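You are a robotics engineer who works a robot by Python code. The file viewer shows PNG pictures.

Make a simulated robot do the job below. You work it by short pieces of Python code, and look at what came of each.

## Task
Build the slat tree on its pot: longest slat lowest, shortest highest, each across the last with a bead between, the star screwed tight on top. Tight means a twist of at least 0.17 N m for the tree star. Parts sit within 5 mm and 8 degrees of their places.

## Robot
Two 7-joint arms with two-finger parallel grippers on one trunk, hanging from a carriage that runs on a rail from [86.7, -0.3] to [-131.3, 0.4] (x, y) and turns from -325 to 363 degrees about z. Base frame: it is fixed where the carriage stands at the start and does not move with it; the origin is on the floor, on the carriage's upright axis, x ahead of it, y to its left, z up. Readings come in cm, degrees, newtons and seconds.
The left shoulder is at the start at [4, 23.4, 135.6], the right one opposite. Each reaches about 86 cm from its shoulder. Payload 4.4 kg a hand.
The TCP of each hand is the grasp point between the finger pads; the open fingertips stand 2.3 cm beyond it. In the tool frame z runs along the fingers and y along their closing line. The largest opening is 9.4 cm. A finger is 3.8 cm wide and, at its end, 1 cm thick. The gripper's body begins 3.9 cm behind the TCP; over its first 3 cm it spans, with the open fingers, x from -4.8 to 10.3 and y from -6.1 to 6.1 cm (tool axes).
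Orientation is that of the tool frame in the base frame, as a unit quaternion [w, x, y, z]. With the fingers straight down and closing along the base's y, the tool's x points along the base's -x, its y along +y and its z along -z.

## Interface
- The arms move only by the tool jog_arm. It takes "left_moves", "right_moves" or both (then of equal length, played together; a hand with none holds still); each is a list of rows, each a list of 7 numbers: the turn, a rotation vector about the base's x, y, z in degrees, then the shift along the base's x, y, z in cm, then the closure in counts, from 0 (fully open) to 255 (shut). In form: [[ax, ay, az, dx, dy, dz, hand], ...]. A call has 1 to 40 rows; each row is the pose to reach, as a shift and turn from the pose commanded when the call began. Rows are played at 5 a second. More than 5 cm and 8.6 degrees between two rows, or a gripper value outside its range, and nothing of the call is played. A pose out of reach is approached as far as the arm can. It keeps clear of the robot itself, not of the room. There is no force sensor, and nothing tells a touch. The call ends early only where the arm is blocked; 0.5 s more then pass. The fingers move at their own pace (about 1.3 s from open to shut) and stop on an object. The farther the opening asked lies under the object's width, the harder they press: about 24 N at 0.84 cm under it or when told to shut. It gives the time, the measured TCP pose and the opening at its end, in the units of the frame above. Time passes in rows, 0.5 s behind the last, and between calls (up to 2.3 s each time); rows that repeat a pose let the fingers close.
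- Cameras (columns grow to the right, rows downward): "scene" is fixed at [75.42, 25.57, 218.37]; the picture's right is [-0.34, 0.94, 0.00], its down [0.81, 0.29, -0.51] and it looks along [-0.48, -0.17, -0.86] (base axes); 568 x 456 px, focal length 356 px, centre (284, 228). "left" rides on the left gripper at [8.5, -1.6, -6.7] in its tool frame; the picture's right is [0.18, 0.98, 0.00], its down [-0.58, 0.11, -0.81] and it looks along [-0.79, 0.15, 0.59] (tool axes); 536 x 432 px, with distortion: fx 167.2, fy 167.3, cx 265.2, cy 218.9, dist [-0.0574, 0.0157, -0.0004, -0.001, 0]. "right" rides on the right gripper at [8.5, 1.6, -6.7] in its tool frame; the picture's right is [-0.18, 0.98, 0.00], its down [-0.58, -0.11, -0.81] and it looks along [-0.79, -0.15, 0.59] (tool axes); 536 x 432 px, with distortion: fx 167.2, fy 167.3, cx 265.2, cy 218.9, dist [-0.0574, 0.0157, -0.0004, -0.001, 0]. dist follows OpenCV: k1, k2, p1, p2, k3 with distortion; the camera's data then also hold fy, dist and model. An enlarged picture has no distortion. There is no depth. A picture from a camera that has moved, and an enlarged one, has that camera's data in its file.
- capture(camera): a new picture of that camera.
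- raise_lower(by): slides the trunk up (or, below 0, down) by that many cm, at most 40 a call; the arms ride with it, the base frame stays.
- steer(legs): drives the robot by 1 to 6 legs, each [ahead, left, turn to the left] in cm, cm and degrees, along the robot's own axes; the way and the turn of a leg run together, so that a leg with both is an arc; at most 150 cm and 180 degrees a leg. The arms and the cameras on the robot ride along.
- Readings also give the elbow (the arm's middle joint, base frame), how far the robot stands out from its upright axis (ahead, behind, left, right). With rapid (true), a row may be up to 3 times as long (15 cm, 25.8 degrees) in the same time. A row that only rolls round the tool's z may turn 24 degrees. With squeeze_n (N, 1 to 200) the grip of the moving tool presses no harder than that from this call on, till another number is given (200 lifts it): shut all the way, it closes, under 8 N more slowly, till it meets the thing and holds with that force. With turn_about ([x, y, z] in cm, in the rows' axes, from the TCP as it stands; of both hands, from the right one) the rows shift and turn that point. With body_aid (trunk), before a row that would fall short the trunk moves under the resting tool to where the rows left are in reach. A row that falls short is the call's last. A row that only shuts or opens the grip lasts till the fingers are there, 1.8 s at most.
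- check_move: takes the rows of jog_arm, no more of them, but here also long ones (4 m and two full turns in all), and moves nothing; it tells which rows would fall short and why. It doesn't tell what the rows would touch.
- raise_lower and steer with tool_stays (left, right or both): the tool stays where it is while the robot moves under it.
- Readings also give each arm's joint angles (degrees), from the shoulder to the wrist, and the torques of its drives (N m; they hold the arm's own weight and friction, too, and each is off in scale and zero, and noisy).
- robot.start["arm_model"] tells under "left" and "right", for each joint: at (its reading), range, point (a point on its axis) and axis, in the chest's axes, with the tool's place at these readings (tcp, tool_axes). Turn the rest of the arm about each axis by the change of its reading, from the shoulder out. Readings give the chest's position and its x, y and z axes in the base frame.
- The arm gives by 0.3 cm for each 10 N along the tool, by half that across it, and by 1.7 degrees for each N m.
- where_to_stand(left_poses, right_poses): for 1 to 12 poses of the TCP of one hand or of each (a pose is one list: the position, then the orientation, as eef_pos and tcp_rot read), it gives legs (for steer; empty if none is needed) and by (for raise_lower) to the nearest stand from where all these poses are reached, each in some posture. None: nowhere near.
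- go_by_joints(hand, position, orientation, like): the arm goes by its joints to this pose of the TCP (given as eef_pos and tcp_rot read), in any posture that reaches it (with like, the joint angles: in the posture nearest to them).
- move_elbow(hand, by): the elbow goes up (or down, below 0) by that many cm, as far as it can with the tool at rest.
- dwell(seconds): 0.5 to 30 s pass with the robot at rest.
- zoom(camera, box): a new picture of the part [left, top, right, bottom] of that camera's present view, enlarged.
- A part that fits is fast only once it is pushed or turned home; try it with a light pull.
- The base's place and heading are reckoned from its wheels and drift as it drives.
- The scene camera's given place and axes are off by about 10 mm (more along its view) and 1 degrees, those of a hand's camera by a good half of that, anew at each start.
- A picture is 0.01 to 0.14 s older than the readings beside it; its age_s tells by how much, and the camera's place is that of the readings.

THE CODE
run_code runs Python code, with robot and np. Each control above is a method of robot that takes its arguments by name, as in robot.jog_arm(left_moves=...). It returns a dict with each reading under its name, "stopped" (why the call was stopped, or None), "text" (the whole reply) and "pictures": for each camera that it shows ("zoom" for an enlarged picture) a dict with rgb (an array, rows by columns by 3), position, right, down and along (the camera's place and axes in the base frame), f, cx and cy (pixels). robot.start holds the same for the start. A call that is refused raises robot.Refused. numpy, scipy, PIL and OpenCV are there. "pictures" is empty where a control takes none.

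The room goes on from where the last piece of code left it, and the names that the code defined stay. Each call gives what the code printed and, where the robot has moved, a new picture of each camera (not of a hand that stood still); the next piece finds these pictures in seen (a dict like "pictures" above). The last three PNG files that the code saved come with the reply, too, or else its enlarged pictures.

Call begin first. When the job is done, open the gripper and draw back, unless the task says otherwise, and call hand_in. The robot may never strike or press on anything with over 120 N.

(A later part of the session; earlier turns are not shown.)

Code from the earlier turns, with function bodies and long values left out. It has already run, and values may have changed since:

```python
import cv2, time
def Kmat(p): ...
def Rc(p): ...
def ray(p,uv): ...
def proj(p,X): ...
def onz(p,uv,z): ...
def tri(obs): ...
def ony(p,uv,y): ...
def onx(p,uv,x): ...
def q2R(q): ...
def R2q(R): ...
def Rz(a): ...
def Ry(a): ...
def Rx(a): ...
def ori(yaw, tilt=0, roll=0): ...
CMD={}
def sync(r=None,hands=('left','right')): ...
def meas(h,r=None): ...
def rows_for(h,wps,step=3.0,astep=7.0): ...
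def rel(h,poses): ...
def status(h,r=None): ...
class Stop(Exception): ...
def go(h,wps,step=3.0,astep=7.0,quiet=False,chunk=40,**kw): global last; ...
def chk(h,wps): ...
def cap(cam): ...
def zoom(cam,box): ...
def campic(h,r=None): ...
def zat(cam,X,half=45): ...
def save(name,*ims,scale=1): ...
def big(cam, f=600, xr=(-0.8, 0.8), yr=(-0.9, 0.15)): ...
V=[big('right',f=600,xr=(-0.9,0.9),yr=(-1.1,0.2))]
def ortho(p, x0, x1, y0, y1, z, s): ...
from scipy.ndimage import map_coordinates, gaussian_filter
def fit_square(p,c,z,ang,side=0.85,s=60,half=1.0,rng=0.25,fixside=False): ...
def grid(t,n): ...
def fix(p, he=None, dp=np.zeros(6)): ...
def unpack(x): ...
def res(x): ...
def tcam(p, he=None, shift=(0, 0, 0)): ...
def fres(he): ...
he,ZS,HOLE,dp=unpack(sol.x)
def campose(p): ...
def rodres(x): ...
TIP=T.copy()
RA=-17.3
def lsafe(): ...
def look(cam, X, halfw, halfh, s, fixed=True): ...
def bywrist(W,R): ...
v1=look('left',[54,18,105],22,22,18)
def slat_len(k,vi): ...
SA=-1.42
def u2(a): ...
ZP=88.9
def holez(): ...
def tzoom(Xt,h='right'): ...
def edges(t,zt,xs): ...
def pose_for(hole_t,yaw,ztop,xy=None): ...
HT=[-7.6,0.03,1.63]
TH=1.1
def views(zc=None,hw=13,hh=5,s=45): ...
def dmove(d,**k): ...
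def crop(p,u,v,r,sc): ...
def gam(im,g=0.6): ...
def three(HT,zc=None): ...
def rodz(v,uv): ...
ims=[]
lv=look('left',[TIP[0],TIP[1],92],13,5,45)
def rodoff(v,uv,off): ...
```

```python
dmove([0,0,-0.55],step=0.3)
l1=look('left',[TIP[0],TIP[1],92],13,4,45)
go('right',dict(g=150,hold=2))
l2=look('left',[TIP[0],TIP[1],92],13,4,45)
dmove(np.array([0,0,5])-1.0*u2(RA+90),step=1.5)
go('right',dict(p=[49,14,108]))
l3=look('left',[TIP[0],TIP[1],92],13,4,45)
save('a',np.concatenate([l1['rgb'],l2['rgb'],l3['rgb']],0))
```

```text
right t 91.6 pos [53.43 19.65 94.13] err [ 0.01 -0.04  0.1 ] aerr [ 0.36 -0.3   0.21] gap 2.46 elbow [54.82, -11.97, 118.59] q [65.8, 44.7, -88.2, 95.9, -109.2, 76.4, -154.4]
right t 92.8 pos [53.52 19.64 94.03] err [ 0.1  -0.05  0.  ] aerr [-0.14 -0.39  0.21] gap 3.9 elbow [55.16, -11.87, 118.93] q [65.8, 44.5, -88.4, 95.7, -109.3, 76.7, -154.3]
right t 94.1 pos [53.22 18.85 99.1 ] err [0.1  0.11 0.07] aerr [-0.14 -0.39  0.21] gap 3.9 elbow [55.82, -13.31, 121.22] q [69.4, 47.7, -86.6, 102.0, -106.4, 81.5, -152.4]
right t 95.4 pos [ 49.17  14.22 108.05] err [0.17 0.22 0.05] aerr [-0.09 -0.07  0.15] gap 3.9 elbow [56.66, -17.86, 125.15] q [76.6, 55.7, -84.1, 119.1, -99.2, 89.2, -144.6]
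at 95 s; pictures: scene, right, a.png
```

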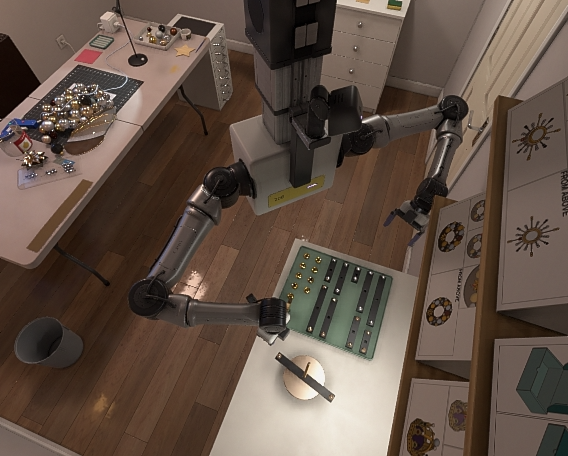

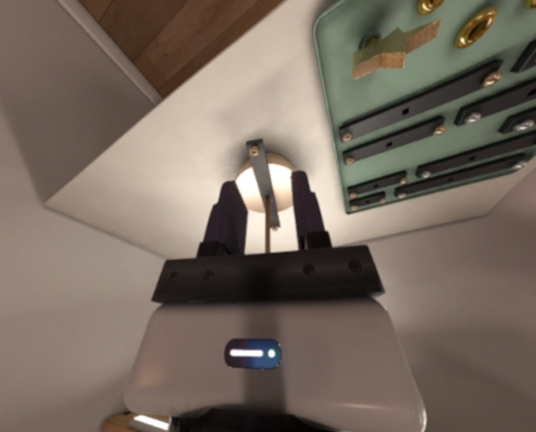

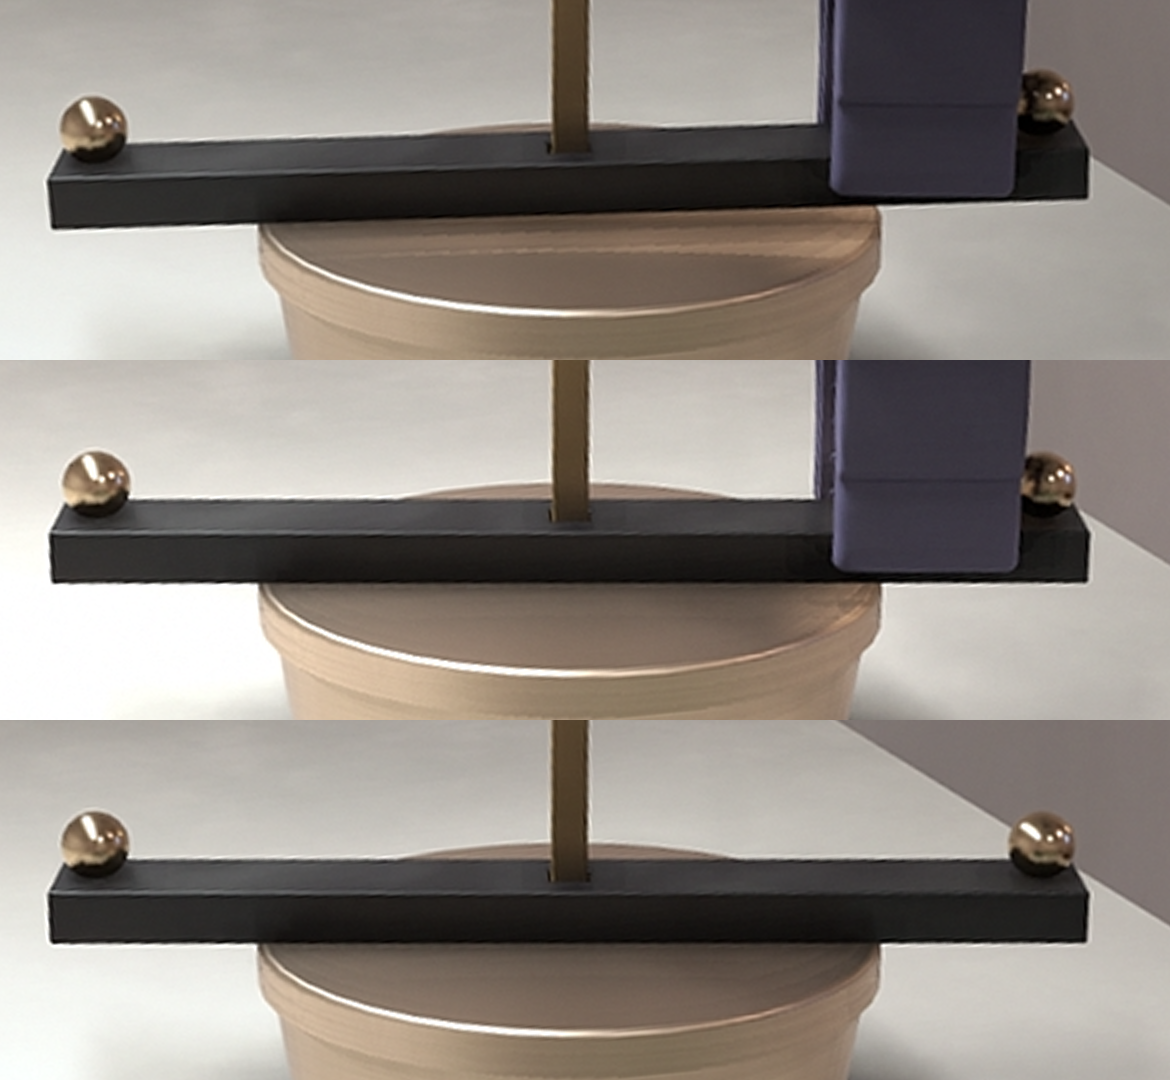

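```python
ZF=86.2; ZB=ZF+0.72
def bead_fit(f,c,z=None,s=50,half=2.2):
    z=ZB if z is None else z
    im=ortho(f,c[0]-half,c[0]+half,c[1]-half,c[1]+half,z,s); a=gaussian_filter(im.astype(float),(1,1,0))
    m=((a[...,0]-a[...,2])/(a.sum(2)+10)>0.10).astype(np.uint8)
    m=cv2.morphologyEx(m,cv2.MORPH_OPEN,np.ones((3,3),np.uint8))
    n,lab,st,ce=cv2.connectedComponentsWithStats(m)
    if n<2: return None,None,im
    k=1+np.argmax(st[1:,4]); hull=cv2.convexHull(np.argwhere(lab==k)[:,::-1].astype(np.int32))
    M=cv2.moments(hull); u,v=M['m10']/M['m00'],M['m01']/M['m00']; e=cv2.fitEllipse(hull)
    im=im.copy(); cv2.polylines(im,[hull],True,(255,0,0),1)
    return np.array([c[0]-half+(v+.5)/s,c[1]-half+(u+.5)/s,z]),np.array(e[1])/s,im
B0=[(11.4,13.6),(15.9,13.4),(20.5,13.3),(25.05,13.25),(29.6,13.15),(11.45,18.5),(16.05,18.4),(20.65,18.3),(25.2,18.2)]
for j in (2,3,7,8):
    print(j,[ (bead_fit(fix(V[i]),B0[j])[:2]) for i in (0,1,4)])
# star from the side
ims=[]
for i in (1,4):
    pass
go('right',[dict(p=[42,14,114],R=ori(45,0)),dict(p=[28,20,108],R=ori(-1.4,0))])
go('right',dict(p=[20.65,18.3,94],hold=2))
def wzoom(X,half=45): 
    pp,R=meas('right'); return tzoom(R.T@(np.array(X,float)-pp))
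z=wzoom([*B0[7],ZB]); c,e,im=bead_fit(fix(z),B0[7]); print(c,e)
sv=look('left',[35,13.5,91],6,7,50)
save('a',z,im,sv)
```

```text
2 [(array([20.51, 13.29, 86.92]), array([2.57, 2.64])), (array([20.51, 13.44, 86.92]), array([2.58, 3.04])), (array([20.49, 13.34, 86.92]), array([2.62, 3.24]))]
3 [(array([25.11, 13.19, 86.92]), array([2.6 , 2.64])), (array([25.1 , 13.34, 86.92]), array([2.58, 3.03])), (array([25.09, 13.22, 86.92]), array([2.62, 3.2 ]))]
7 [(array([20.62, 18.31, 86.92]), array([2.57, 2.61])), (array([20.63, 18.41, 86.92]), array([2.57, 2.86])), (array([20.61, 18.33, 86.92]), array([2.6 , 3.01]))]
8 [(array([25.23, 18.2 , 86.92]), array([2.58, 2.61])), (array([25.21, 18.31, 86.92]), array([2.57, 2.86])), (array([25.21, 18.21, 86.92]), array([2.59, 2.98]))]
right t 98.1 pos [ 27.93  20.   108.1 ] err [-0.07  0.    0.1 ] aerr [-0.35 -0.11 -0.09] gap 3.9 elbow [53.43, -0.43, 121.58] q [74.3, 27.7, -86.0, 130.4, -102.7, 96.7, -31.8]
right t 100.0 pos [20.7  18.38 94.19] err [0.05 0.08 0.19] aerr [-0.23 -0.11  0.02] gap 3.9 elbow [48.48, 0.91, 111.82] q [59.9, 20.4, -100.0, 125.4, -124.6, 90.8, -26.0]
[20.59 18.29 86.92] [2.58 2.96]
at 100 s; pictures: scene, right, a.png
```

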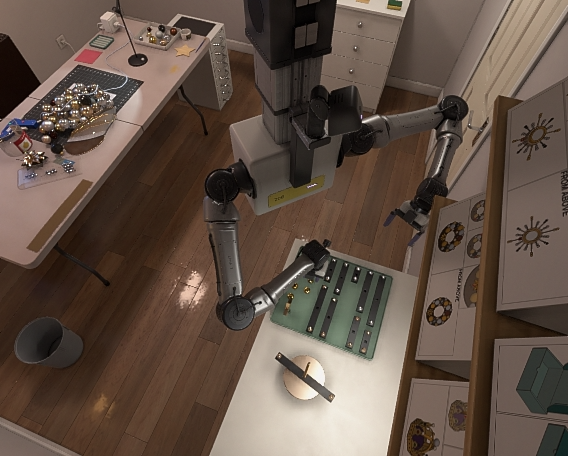

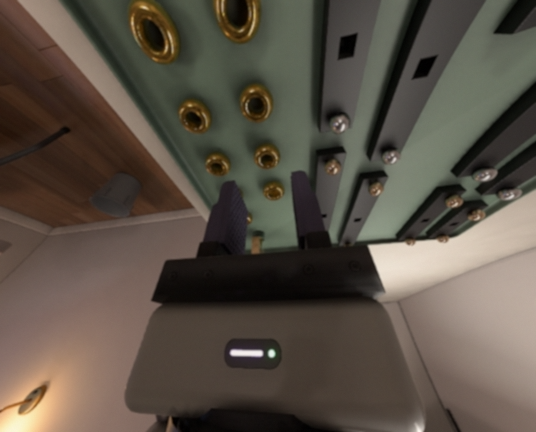

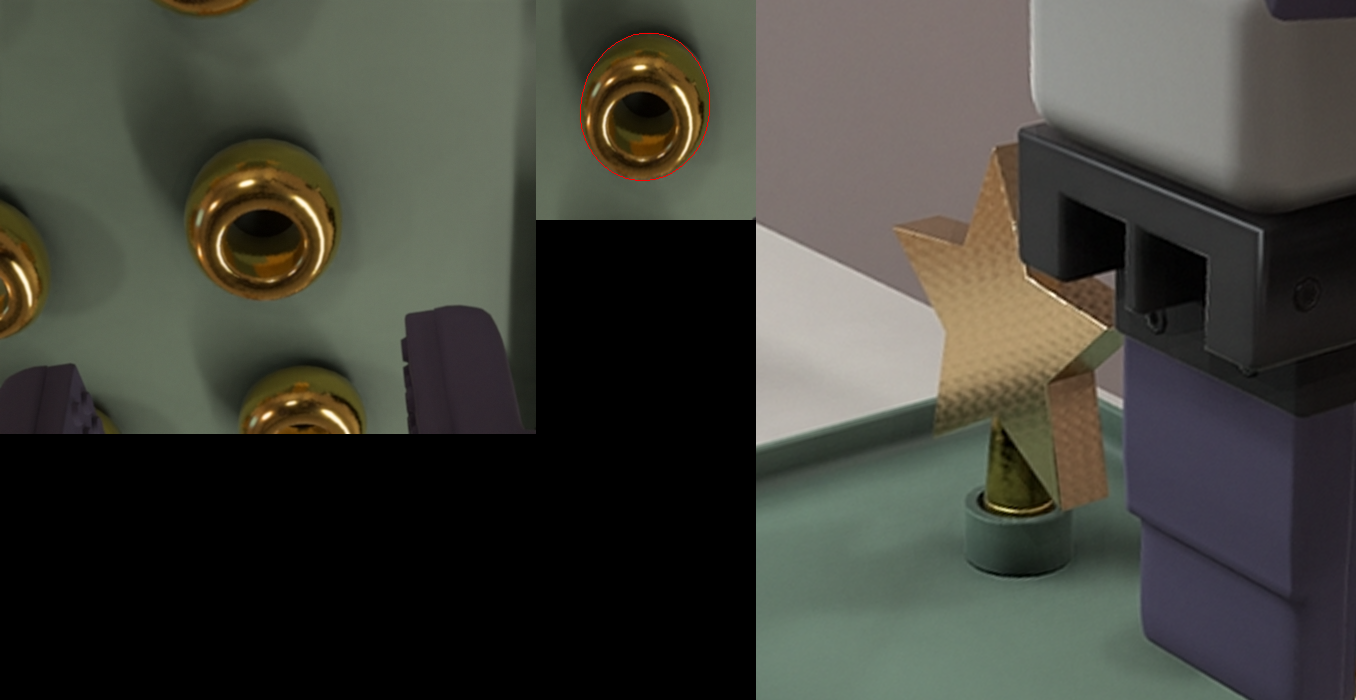

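```python
r=robot.move_elbow(hand='right',by=6); last=r; status('right')
BZP=88.8
go('right',dict(p=[20.61,18.31,BZP],hold=2),step=1.5)
z1=tzoom([0,0,1.88]); c1,e1,im1=bead_fit(tcam(z1),[0,0],1.88); print('before',c1,e1,'cam z',campose(z1)[0])
go('right',dict(g=255,hold=3))
go('right',dict(p=[20.61,18.31,94],hold=1),step=1.5)
z2=tzoom([0,0,1.88]); c2,e2,im2=bead_fit(tcam(z2),[0,0],1.88); print('held',c2,e2)
save('a',z1,z2,np.concatenate([im1,im2],0))
```

```text
right t 101.0 pos [20.71 18.36 94.17] err [0.06 0.06 0.17] aerr [-0.23 -0.11  0.02] gap 3.9 elbow [49.34, 4.82, 117.49] q [71.2, 17.4, -111.1, 125.5, -120.4, 80.3, -19.3]
right t 102.4 pos [20.72 18.28 88.73] err [ 0.11 -0.03 -0.07] aerr [-0.23 -0.11  0.02] gap 3.9 elbow [48.54, 4.22, 114.58] q [66.3, 16.9, -114.6, 119.5, -126.0, 76.6, -21.4]
before [0.04 0.05 1.88] [2.6  3.44] cam z [20.74 18.32 88.82]
right t 103.8 pos [20.71 18.28 88.73] err [ 0.1  -0.03 -0.07] aerr [-0.23 -0.11  0.02] gap 2.37 elbow [48.54, 4.22, 114.58] q [66.3, 16.9, -114.6, 119.5, -126.1, 76.6, -21.4]
right t 105.1 pos [20.61 18.24 94.  ] err [ 0.   -0.07  0.  ] aerr [-0.23 -0.11  0.02] gap 2.37 elbow [49.59, 4.43, 117.04] q [70.5, 17.4, -110.8, 125.5, -120.8, 80.8, -19.3]
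held [ 0.04 -0.04  1.88] [2.63 3.56]
at 105 s; pictures: scene, right, a.png
```

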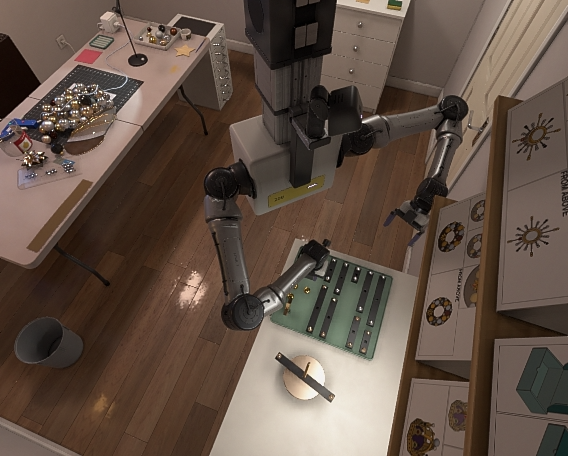

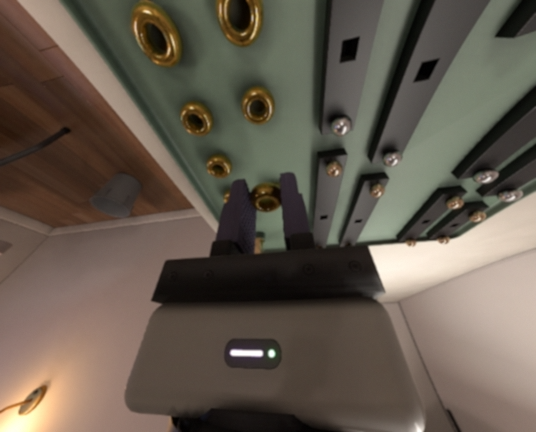

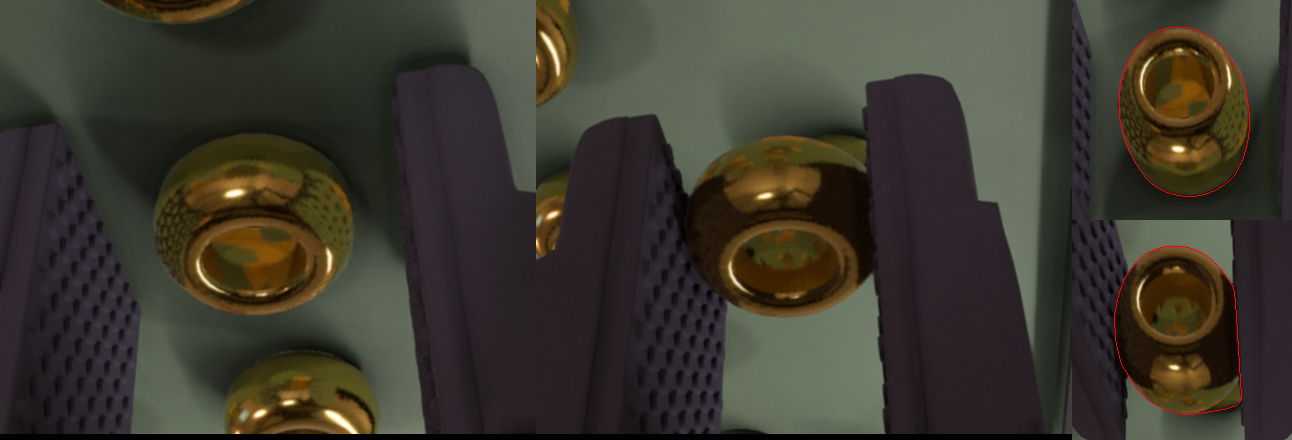

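```python
BT=[0.04,0.0,1.88]; BH=1.45
def to_rod_bead(BT,yaw):
    p,R=pose_for(BT,yaw,TIP[2]+BH/2+0.6)
    c=CMD['right'][0]
    go('right',[dict(p=[max(c[0],22),max(c[1],18),104]),dict(p=[36,21,119],R=ori(yaw/2,0)),dict(p=p+[-2,-1,2.5],R=R),dict(p=p+[0,0,1.5],step=1.5),dict(p=p,step=0.8,hold=2)])
to_rod_bead(BT,RA+90)
def bead_views():
    l=look('left',TIP+[0,0,0],3.5,3.5,62); o=tzoom([0,0,3]); return l,o
l,o=bead_views()
im=o['rgb'].copy(); f=fix(o)
for dz in (1.05,2,4,6):
    u=proj(f,TIP-[0,0,dz]); cv2.circle(im,(int(u[0]),int(u[1])),2,(255,0,0),-1)
t=tcam(o)
for dz in (0,2,4,6):
    u=proj(t,np.array(BT)+[0,0,dz]); cv2.circle(im,(int(u[0]),int(u[1])),2,(0,255,255),-1)
save('a',gam(l['rgb'],.7),gam(im,.7))
```

```text
right t 110.0 pos [ 55.66  27.02 118.66] err [ 0.    0.06 -0.09] aerr [ 0.07 -0.09  0.05] gap 2.37 elbow [55.91, -5.64, 132.68] q [94.9, 37.6, -89.7, 88.6, -86.4, 93.4, -156.4]
at 110 s; pictures: scene, right, a.png
```

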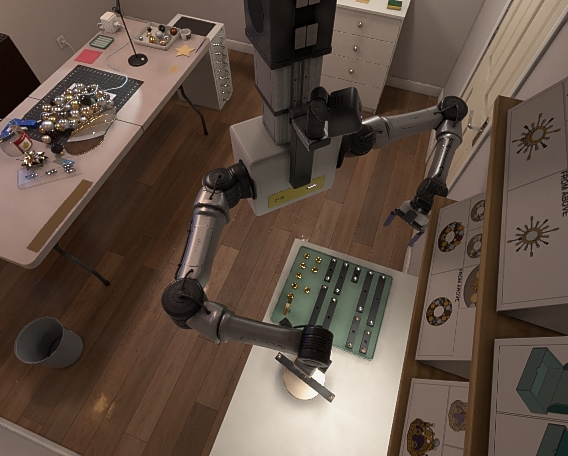

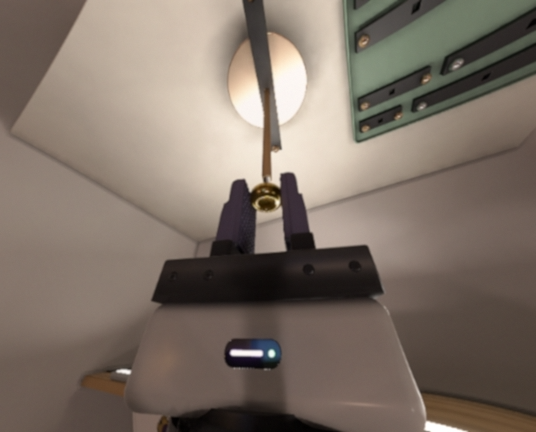

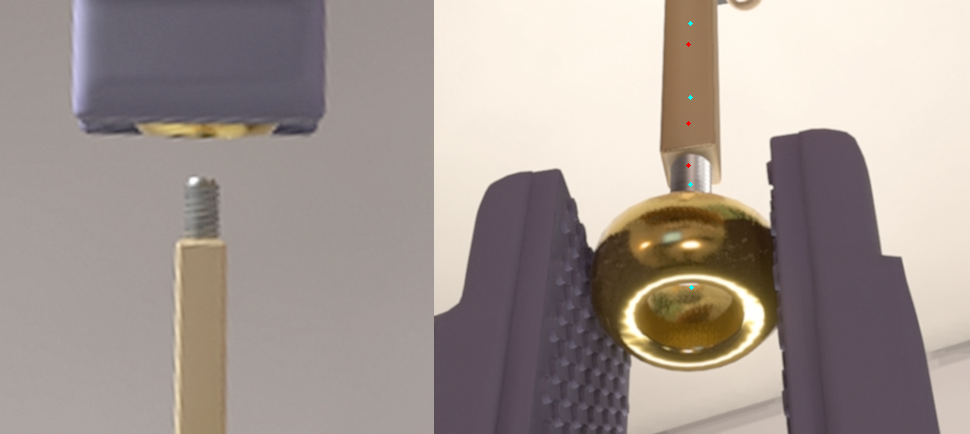

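```python
R=CMD['right'][1]
dmove(R@np.array([-0.08,0.04,0]))
dmove([0,0,-3.0],step=0.35)
l,o=bead_views(); o=tzoom([0,0,1.0])
save('a',gam(l['rgb'],.7),gam(o['rgb'],.7))
```

```text
right t 110.5 pos [ 55.66  27.02 118.91] err [ 0.02 -0.02  0.16] aerr [ 0.07 -0.09  0.05] gap 2.37 elbow [55.98, -5.55, 132.77] q [95.0, 37.5, -89.6, 88.4, -86.3, 93.5, -156.4]
right t 112.6 pos [ 55.66  27.06 115.71] err [ 0.02  0.02 -0.04] aerr [-0.12 -0.23  0.05] gap 2.37 elbow [55.92, -5.41, 131.37] q [92.4, 37.6, -90.5, 88.7, -88.4, 91.1, -156.2]
at 113 s; pictures: scene, right, a.png
```

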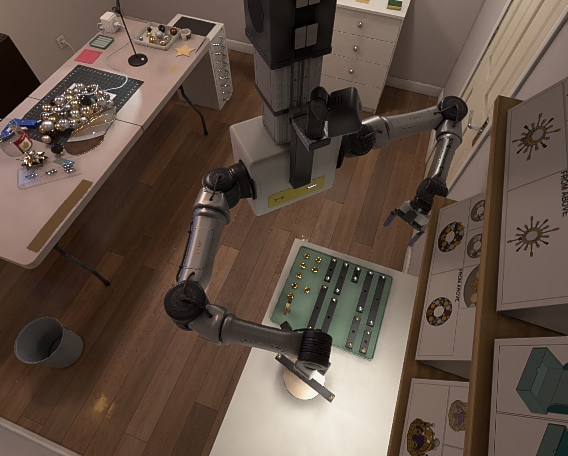

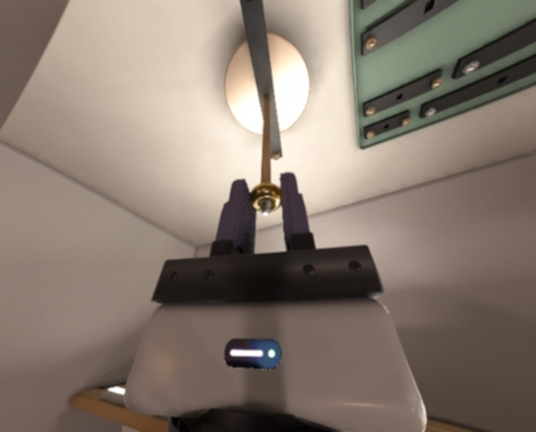

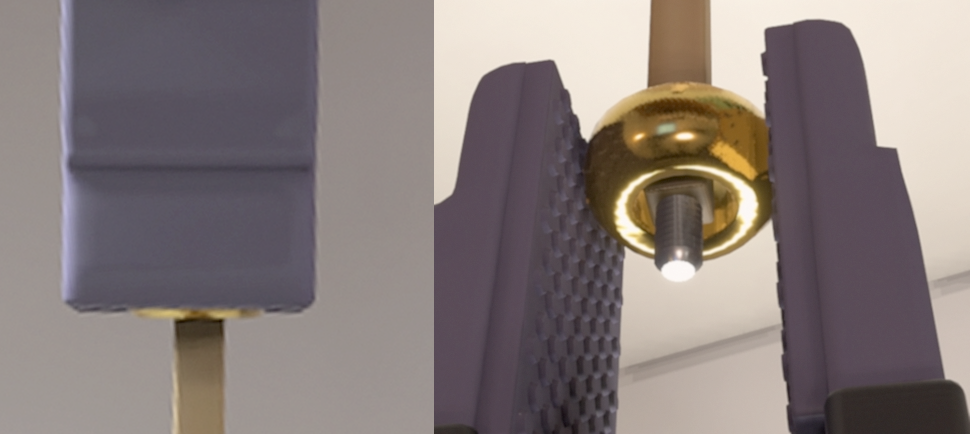

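```python
dmove([0,0,-3.2],step=0.7)
go('right',dict(g=160,hold=2))
p=CMD['right'][0].copy(); p[2]=121.5
go('right',dict(p=p,hold=1),step=1.5)
def tipcheck():
    z=wzoom(TIP); f=fix(z); u=proj(f,TIP); im=z['rgb'].copy(); cv2.drawMarker(im,(int(u[0]),int(u[1])),(255,0,0),0,10); return im[int(u[1])-100:int(u[1])+60,int(u[0])-60:int(u[0])+60]
def tree(): return look('left',[TIP[0],TIP[1],103],13,17,20)
tc=tipcheck()
save('a',tree(),look('left',[TIP[0],TIP[1],93.5],5,4,60),cv2.resize(tc,None,fx=2,fy=2))
```

```text
right t 114.0 pos [ 55.69  27.12 112.6 ] err [0.05 0.08 0.05] aerr [ 0.07 -0.09  0.05] gap 2.37 elbow [56.48, -5.65, 129.55] q [89.6, 37.7, -91.5, 88.9, -90.5, 88.3, -156.3]
right t 115.2 pos [ 55.69  27.12 112.6 ] err [0.05 0.08 0.05] aerr [ 0.07 -0.09  0.05] gap 3.47 elbow [56.48, -5.65, 129.55] q [89.6, 37.7, -91.4, 88.9, -90.5, 88.3, -156.2]
right t 116.8 pos [ 55.76  27.08 121.62] err [0.12 0.04 0.12] aerr [ 0.07 -0.09  0.15] gap 3.47 elbow [55.78, -5.75, 134.05] q [96.5, 37.1, -88.3, 87.5, -85.3, 95.8, -156.8]
at 117 s; pictures: scene, right, a.png
```

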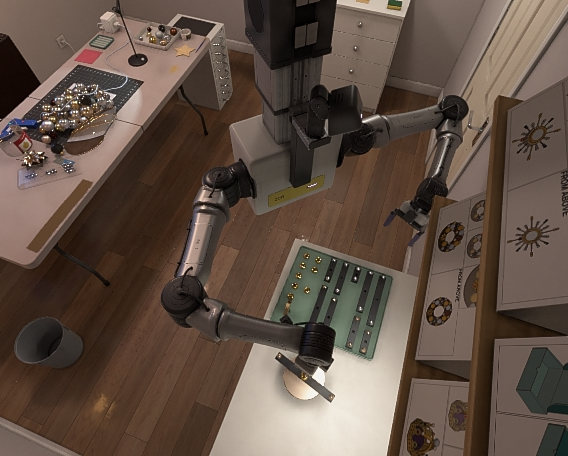

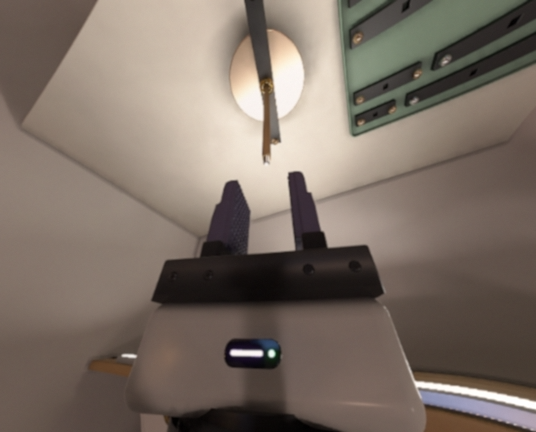

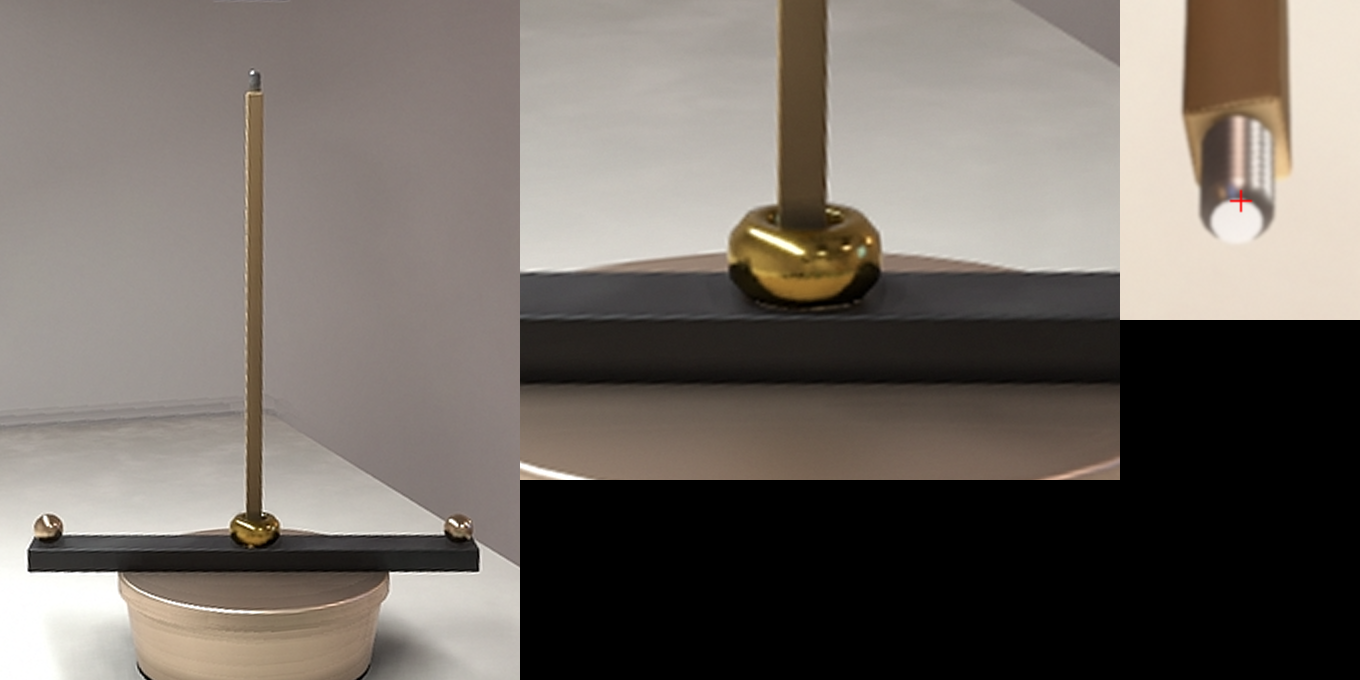

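```python
LEN=dict(G2=22.6,S4=20.8,G0=19,S3=17.2,G1=15.4,S1=13.6,G3=11.8,S0=10,G4=8.2,S2=6.4)
def hole_in_tool(D,zt=1.62):
    hz=tzoom([-D,0,zt]); t=tcam(hz)
    X,h,sc,im=fit_square(t,[-D,0],zt,0,side=0.84,rng=0.5,half=1.4)
    return X,h,hz,im
def pick_slat(k,D,yaw):
    P=np.array([*HOLE[k],0])-D*u2(yaw)
    go('right',[dict(p=[40,23,121.5],g=150),dict(p=[31,27,112],R=ori(-1.4 if yaw>-90 else -60,0)),dict(p=[(31+P[0])/2,min(P[1],35),104],R=ori(yaw if yaw>-90 else -140,0)),dict(p=P+[0,0,96],R=ori(yaw,0)),dict(p=P+[0,0,92],hold=1)],astep=8.4)
    z=wzoom([*HOLE[k],ZS]); X,h,sc,im=fit_square(fix(z),HOLE[k],ZS,SA,rng=0.4,half=1.3); print('hole seen',X,h,'expected',HOLE[k])
    if np.linalg.norm(X[:2]-HOLE[k])>0.4: save('a',z,im); raise Stop('slat not where expected')
    go('right',dict(p=P+[0,0,ZP-0.05],hold=2),step=1.2)
    go('right',dict(g=255,hold=3))
    X0,h0,hz0,im0=hole_in_tool(D)
    go('right',dict(p=P+[0,0,93],hold=1),step=1.5)
    X,h,hz,im=hole_in_tool(D); print('hole in tool',X0,X,h)
    if not 2.3<last['right_finger_gap']<2.6: raise Stop('gap')
    return X,hz,im
X,hz,im=pick_slat('S4',7.7,SA-180)
save('a',hz,np.clip(im*2.,0,255).astype(np.uint8))
```

```text
right t 125.2 pos [27.65 44.32 92.14] err [0.09 0.09 0.14] aerr [ 0.11 -0.   -0.07] gap 3.87 elbow [39.93, 15.35, 118.1] q [71.7, -4.6, -101.3, 65.1, -103.2, 73.6, 120.0]
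hole seen [19.7  44.4  87.32] 0.8497371867846246 expected [19.86 44.42]
right t 126.2 pos [27.54 44.32 88.99] err [-0.02  0.09  0.14] aerr [ 0.11 -0.12  0.04] gap 3.87 elbow [39.02, 15.31, 116.51] q [68.7, -5.9, -102.6, 60.9, -104.5, 71.1, 118.2]
right t 127.6 pos [27.55 44.32 88.99] err [-0.01  0.09  0.14] aerr [ 0.11 -0.12  0.04] gap 2.5 elbow [39.02, 15.31, 116.51] q [68.7, -5.9, -102.6, 60.9, -104.5, 71.1, 118.2]
right t 128.6 pos [27.72 44.24 93.18] err [0.16 0.01 0.18] aerr [ 0.23 -0.12 -0.07] gap 2.5 elbow [40.07, 15.53, 118.77] q [72.5, -4.1, -100.8, 66.6, -103.0, 74.6, 120.8]
hole in tool [-8.03  0.01  1.62] [-8.03  0.01  1.62] 0.8400228450544833
at 129 s; pictures: scene, right, a.png
```

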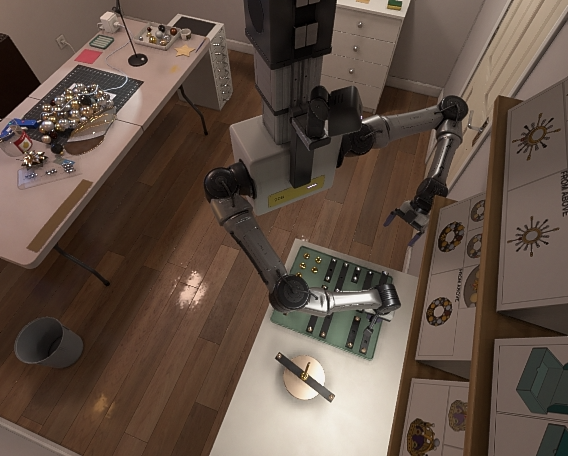

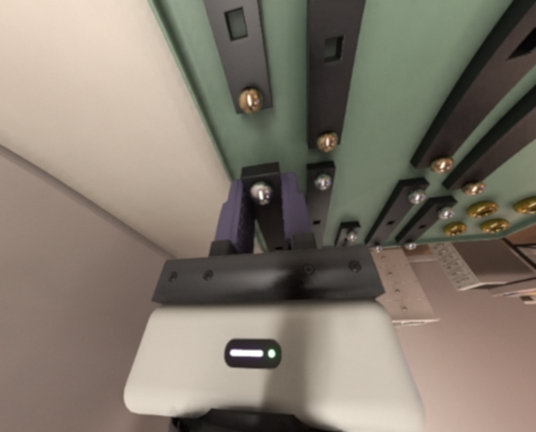

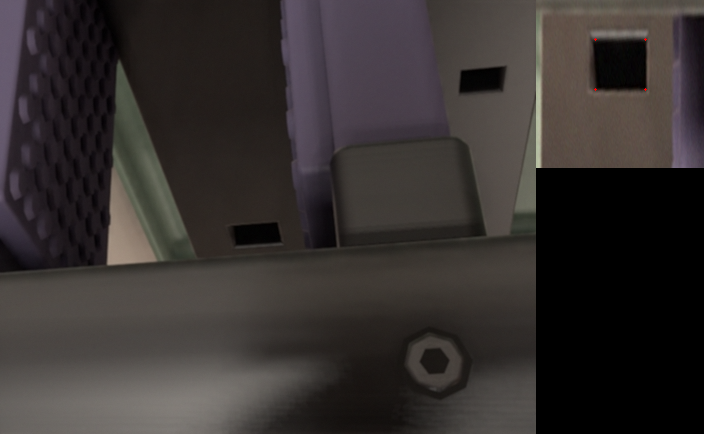

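```python
def carry_slat(HT,yaw):
    c,Rc_,_=CMD['right']; y0=np.degrees(np.arctan2(-Rc_[1,0],-Rc_[0,0])); y0=y0-360 if y0>100 else y0
    p,R=pose_for(HT,yaw,TIP[2]+TH+0.7)
    w=[dict(p=[c[0],c[1]-1,98]),dict(p=[29,30,106]),dict(p=[31,27,121])]
    if y0<-90: w+=[dict(R=ori(-100,0))]
    w+=[dict(p=[36,24,121.2],R=ori(min(yaw,35),0)),dict(p=p+[-3,-2,2.2],R=R),dict(p=p+[0,0,2],step=1.5),dict(p=p,step=1,hold=2)]
    go('right',w,astep=7)
HT=[-7.85,0.01,1.53]
carry_slat(HT,RA)
save('a',*three(HT))
```

```text
right t 139.0 pos [ 48.16  29.34 118.76] err [ 0.01  0.1  -0.12] aerr [-0.11  0.02  0.05] gap 2.5 elbow [55.39, -2.02, 130.03] q [88.0, 32.2, -80.1, 95.2, -90.8, 99.1, -54.8]
at 139 s; pictures: scene, right, a.png
```

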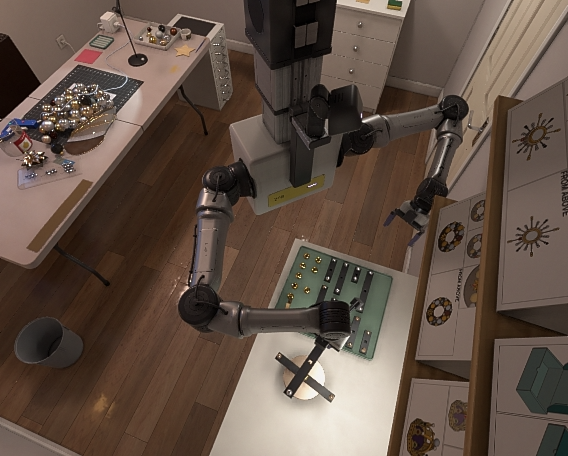

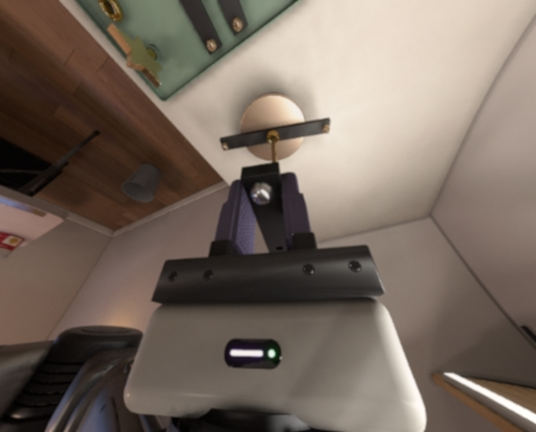

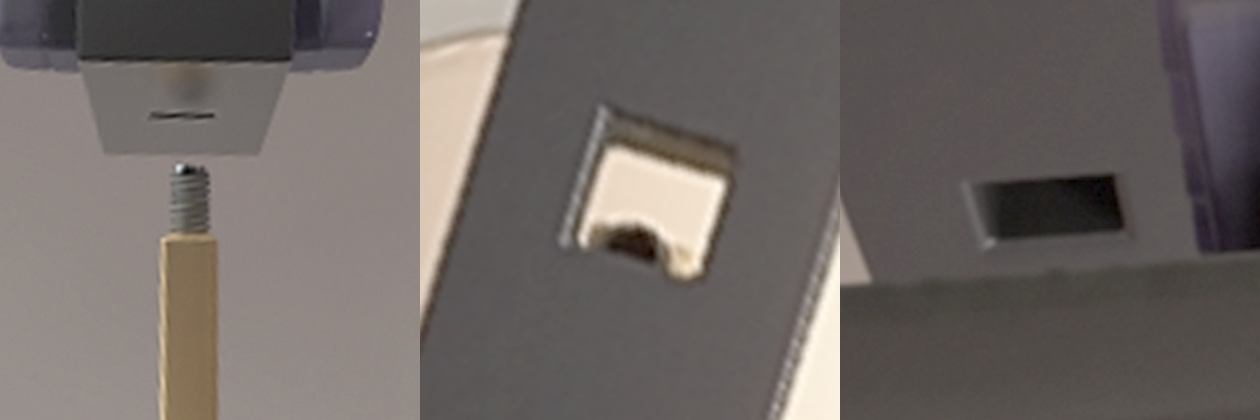

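```python
STUD=np.array([210.,261.])  # stud top in the scene crop (col,row)
def three2(HT):
    ims=three(HT); s=ims[1].copy(); p,R,_=CMD['right']; dz=(p+R@np.array(HT))[2]-TIP[2]
    c=STUD+np.array([0,-dz*0.195*140])
    for k in range(4):
        th=np.radians(RA+45+90*k); q=c+1.04/2**.5*140*np.array([np.sin(th),np.cos(th)]); cv2.drawMarker(s,(int(round(q[0])),int(round(q[1]))),(255,0,0),0,9)
    cv2.drawMarker(s,tuple(int(v) for v in STUD),(0,255,255),0,9)
    ims[1]=s; return ims
dmove([0.12,-0.14,0])
dmove([0,0,-1.5])
save('a',*three2(HT))
```

```text
right t 139.5 pos [ 48.28  29.28 118.75] err [ 0.01  0.18 -0.13] aerr [-0.11  0.02  0.05] gap 2.5 elbow [55.21, -2.24, 129.8] q [88.0, 32.4, -80.0, 95.4, -90.8, 99.1, -54.7]
right t 140.5 pos [ 48.36  29.29 117.43] err [0.09 0.19 0.05] aerr [-0.11  0.02  0.05] gap 2.5 elbow [55.33, -2.61, 129.33] q [86.8, 32.6, -80.6, 95.6, -92.0, 97.9, -54.8]
at 141 s; pictures: scene, right, a.png
```

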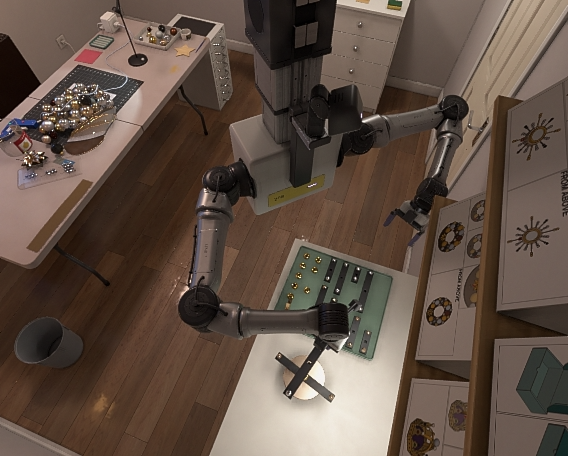

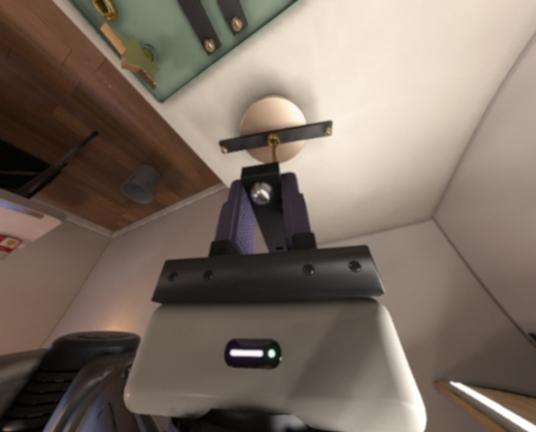

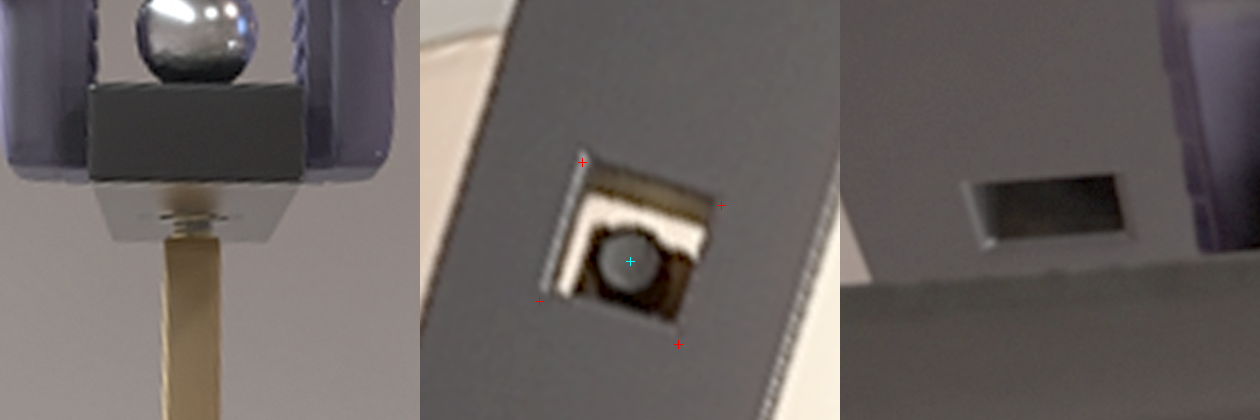

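```python
dmove([0.07,0,0])
dmove([0,0,-1.4],step=0.3)
a=three2(HT); save('a',*a)
X,h,hz,im=hole_in_tool(7.9); 
```

```text
right t 141.0 pos [ 48.36  29.27 117.4 ] err [0.02 0.17 0.02] aerr [-0.11  0.02  0.05] gap 2.5 elbow [55.33, -2.61, 129.33] q [86.7, 32.6, -80.6, 95.7, -92.0, 97.9, -54.8]
right t 142.3 pos [ 48.4   29.08 115.9 ] err [ 0.06 -0.02 -0.08] aerr [-0.02 -0.11  0.16] gap 2.5 elbow [54.97, -2.38, 128.96] q [85.6, 32.9, -81.2, 95.9, -93.1, 96.8, -55.0]
at 142 s; pictures: scene, right, a.png
```

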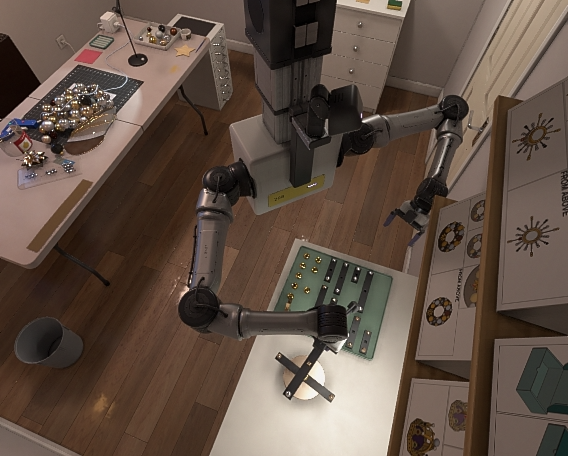

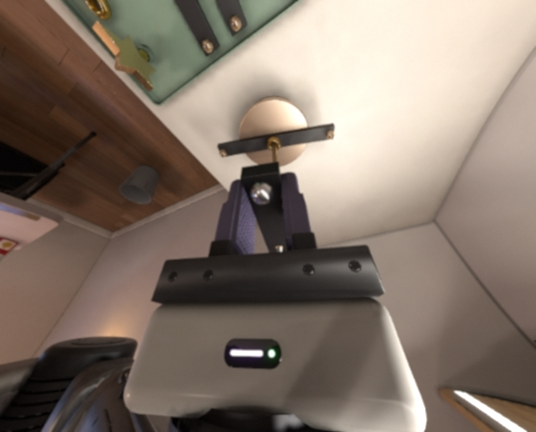

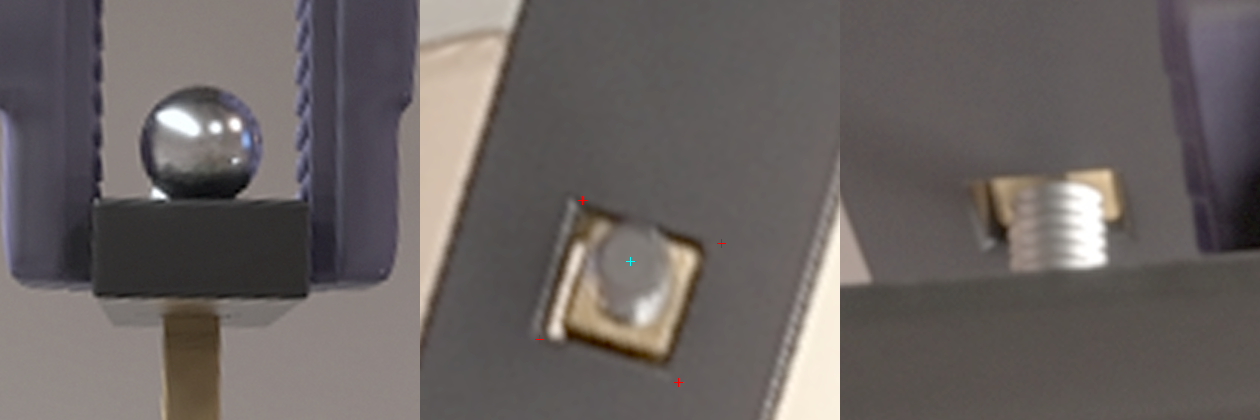

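```python
ims=[];ims2=[]
for i,dz in enumerate((5,5,4)):
    dmove([0,0.06 if i==0 else 0,-dz],step=0.8)
    ims.append(zat('scene',TIP+[-2,-0.9,0],half=47)['rgb']); ims2.append(tzoom([-4,0,1.6])['rgb'][:, :536])
save('a',*ims); save('b',*ims2)
```

```text
right t 144.1 pos [ 48.33  29.23 111.04] err [-0.01  0.07  0.06] aerr [-0.11  0.02  0.05] gap 2.5 elbow [55.04, -2.84, 125.94] q [81.4, 32.7, -83.3, 95.5, -97.0, 92.8, -55.4]
right t 145.8 pos [ 48.37  29.33 106.02] err [0.03 0.17 0.04] aerr [-0.11  0.02  0.05] gap 2.5 elbow [54.86, -2.8, 123.56] q [77.3, 32.4, -85.3, 94.0, -100.8, 88.8, -56.2]
right t 147.2 pos [ 48.42  29.26 101.98] err [0.08 0.1  0.  ] aerr [-0.11  0.02  0.05] gap 2.5 elbow [54.28, -2.82, 121.6] q [74.1, 31.7, -86.8, 92.1, -103.6, 85.4, -56.9]
at 147 s; pictures: scene, right, a.png, b.png
```

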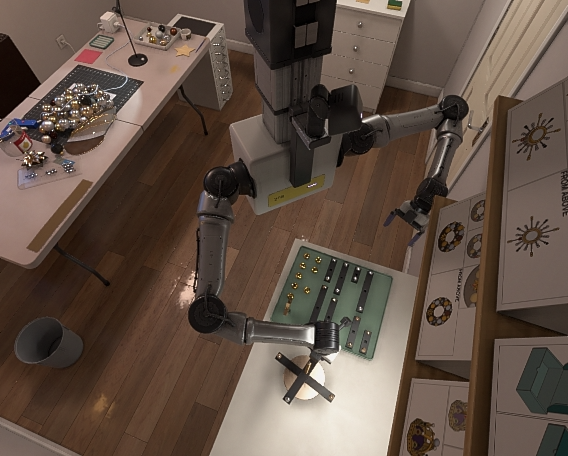

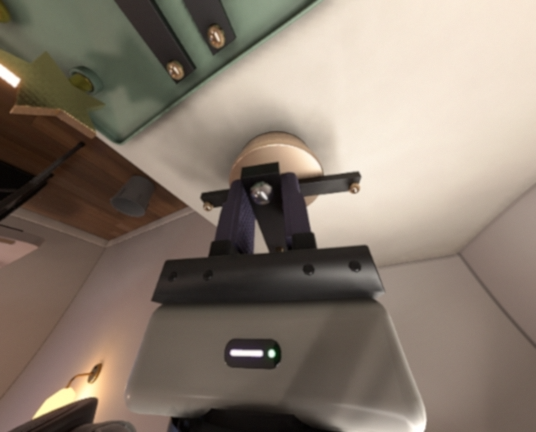

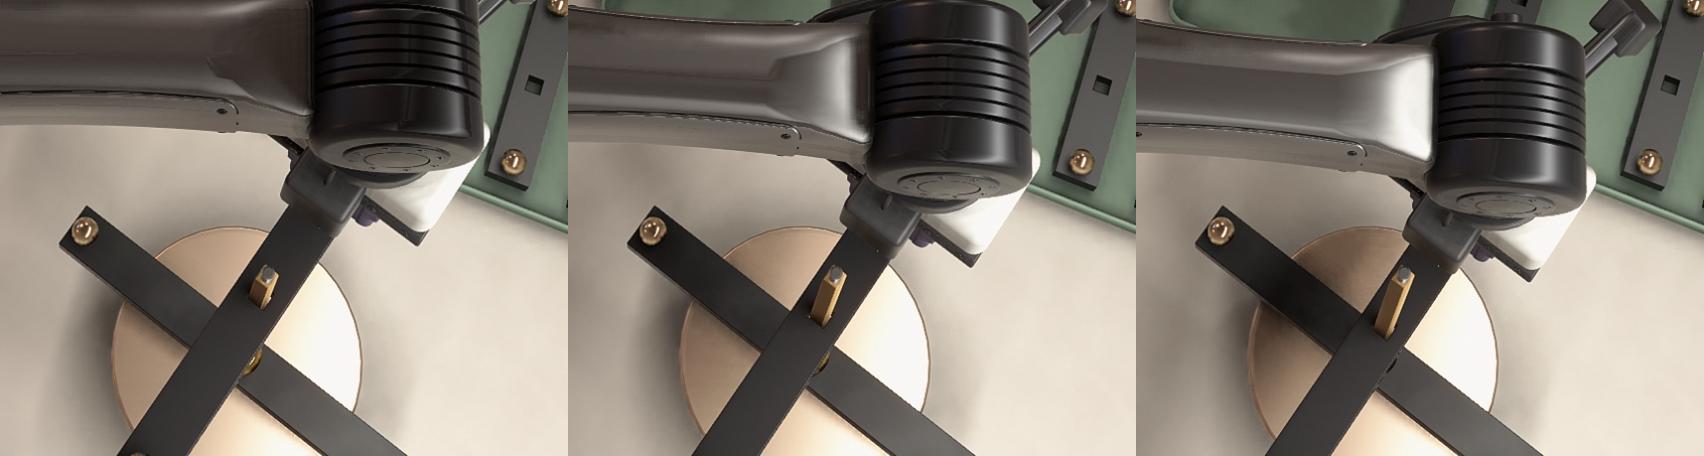

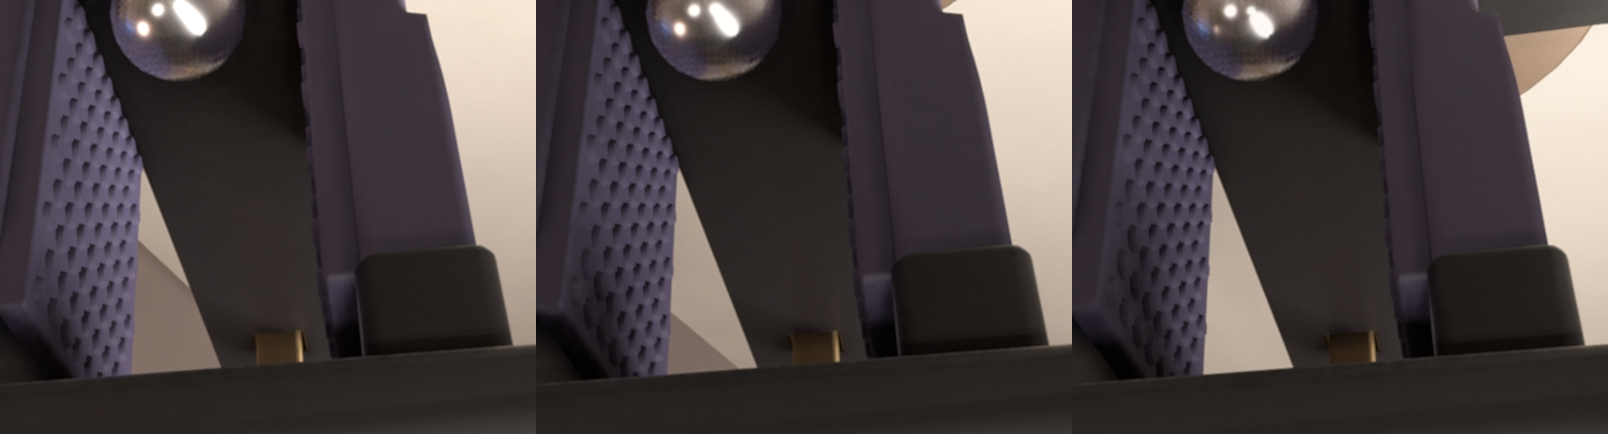

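```python
def level_top(k): return 92.05+2.5*k
def seat(k,HT,yaw,back=2.0):
    p=CMD['right'][0].copy(); zt=level_top(k)+HT[2]+0.12
    p[2]=zt+1.0; 
    if CMD['right'][0][2]>p[2]: go('right',dict(p=p,step=0.8),quiet=True)
    p[2]=zt; go('right',dict(p=p,step=0.35,hold=1))
    l1=tzoom([HT[0]/2,0,1.6])
    go('right',dict(g=150,hold=2),quiet=True)
    l2=tzoom([HT[0]/2,0,1.6])
    q=p+[0,0,3]-min(back,0.7)*u2(yaw); q2=p+[0,0,6]-back*u2(yaw); q3=q2.copy(); q3[2]=max(121.5,q2[2])
    go('right',[dict(p=q,step=1),dict(p=q2,step=1.5),dict(p=q3,step=3)])
    return l1,l2
l1,l2=seat(1,HT,RA,3)
save('a',l1,l2); save('b',tree(),zat('scene',[55.4,25.9,100],half=47))
```

```text
right t 149.6 pos [48.31 29.07 96.09] err [-0.03 -0.09 -0.11] aerr [-0.11  0.02  0.05] gap 2.5 elbow [53.24, -2.47, 118.72] q [69.5, 30.3, -88.9, 87.9, -107.4, 80.3, -58.6]
right t 154.1 pos [ 45.54  30.12 121.69] err [0.06 0.07 0.19] aerr [-0.23  0.03  0.05] gap 3.9 elbow [54.71, -0.37, 131.12] q [91.1, 29.5, -79.0, 95.9, -87.8, 101.4, -50.7]
at 154 s; pictures: scene, right, a.png, b.png
```

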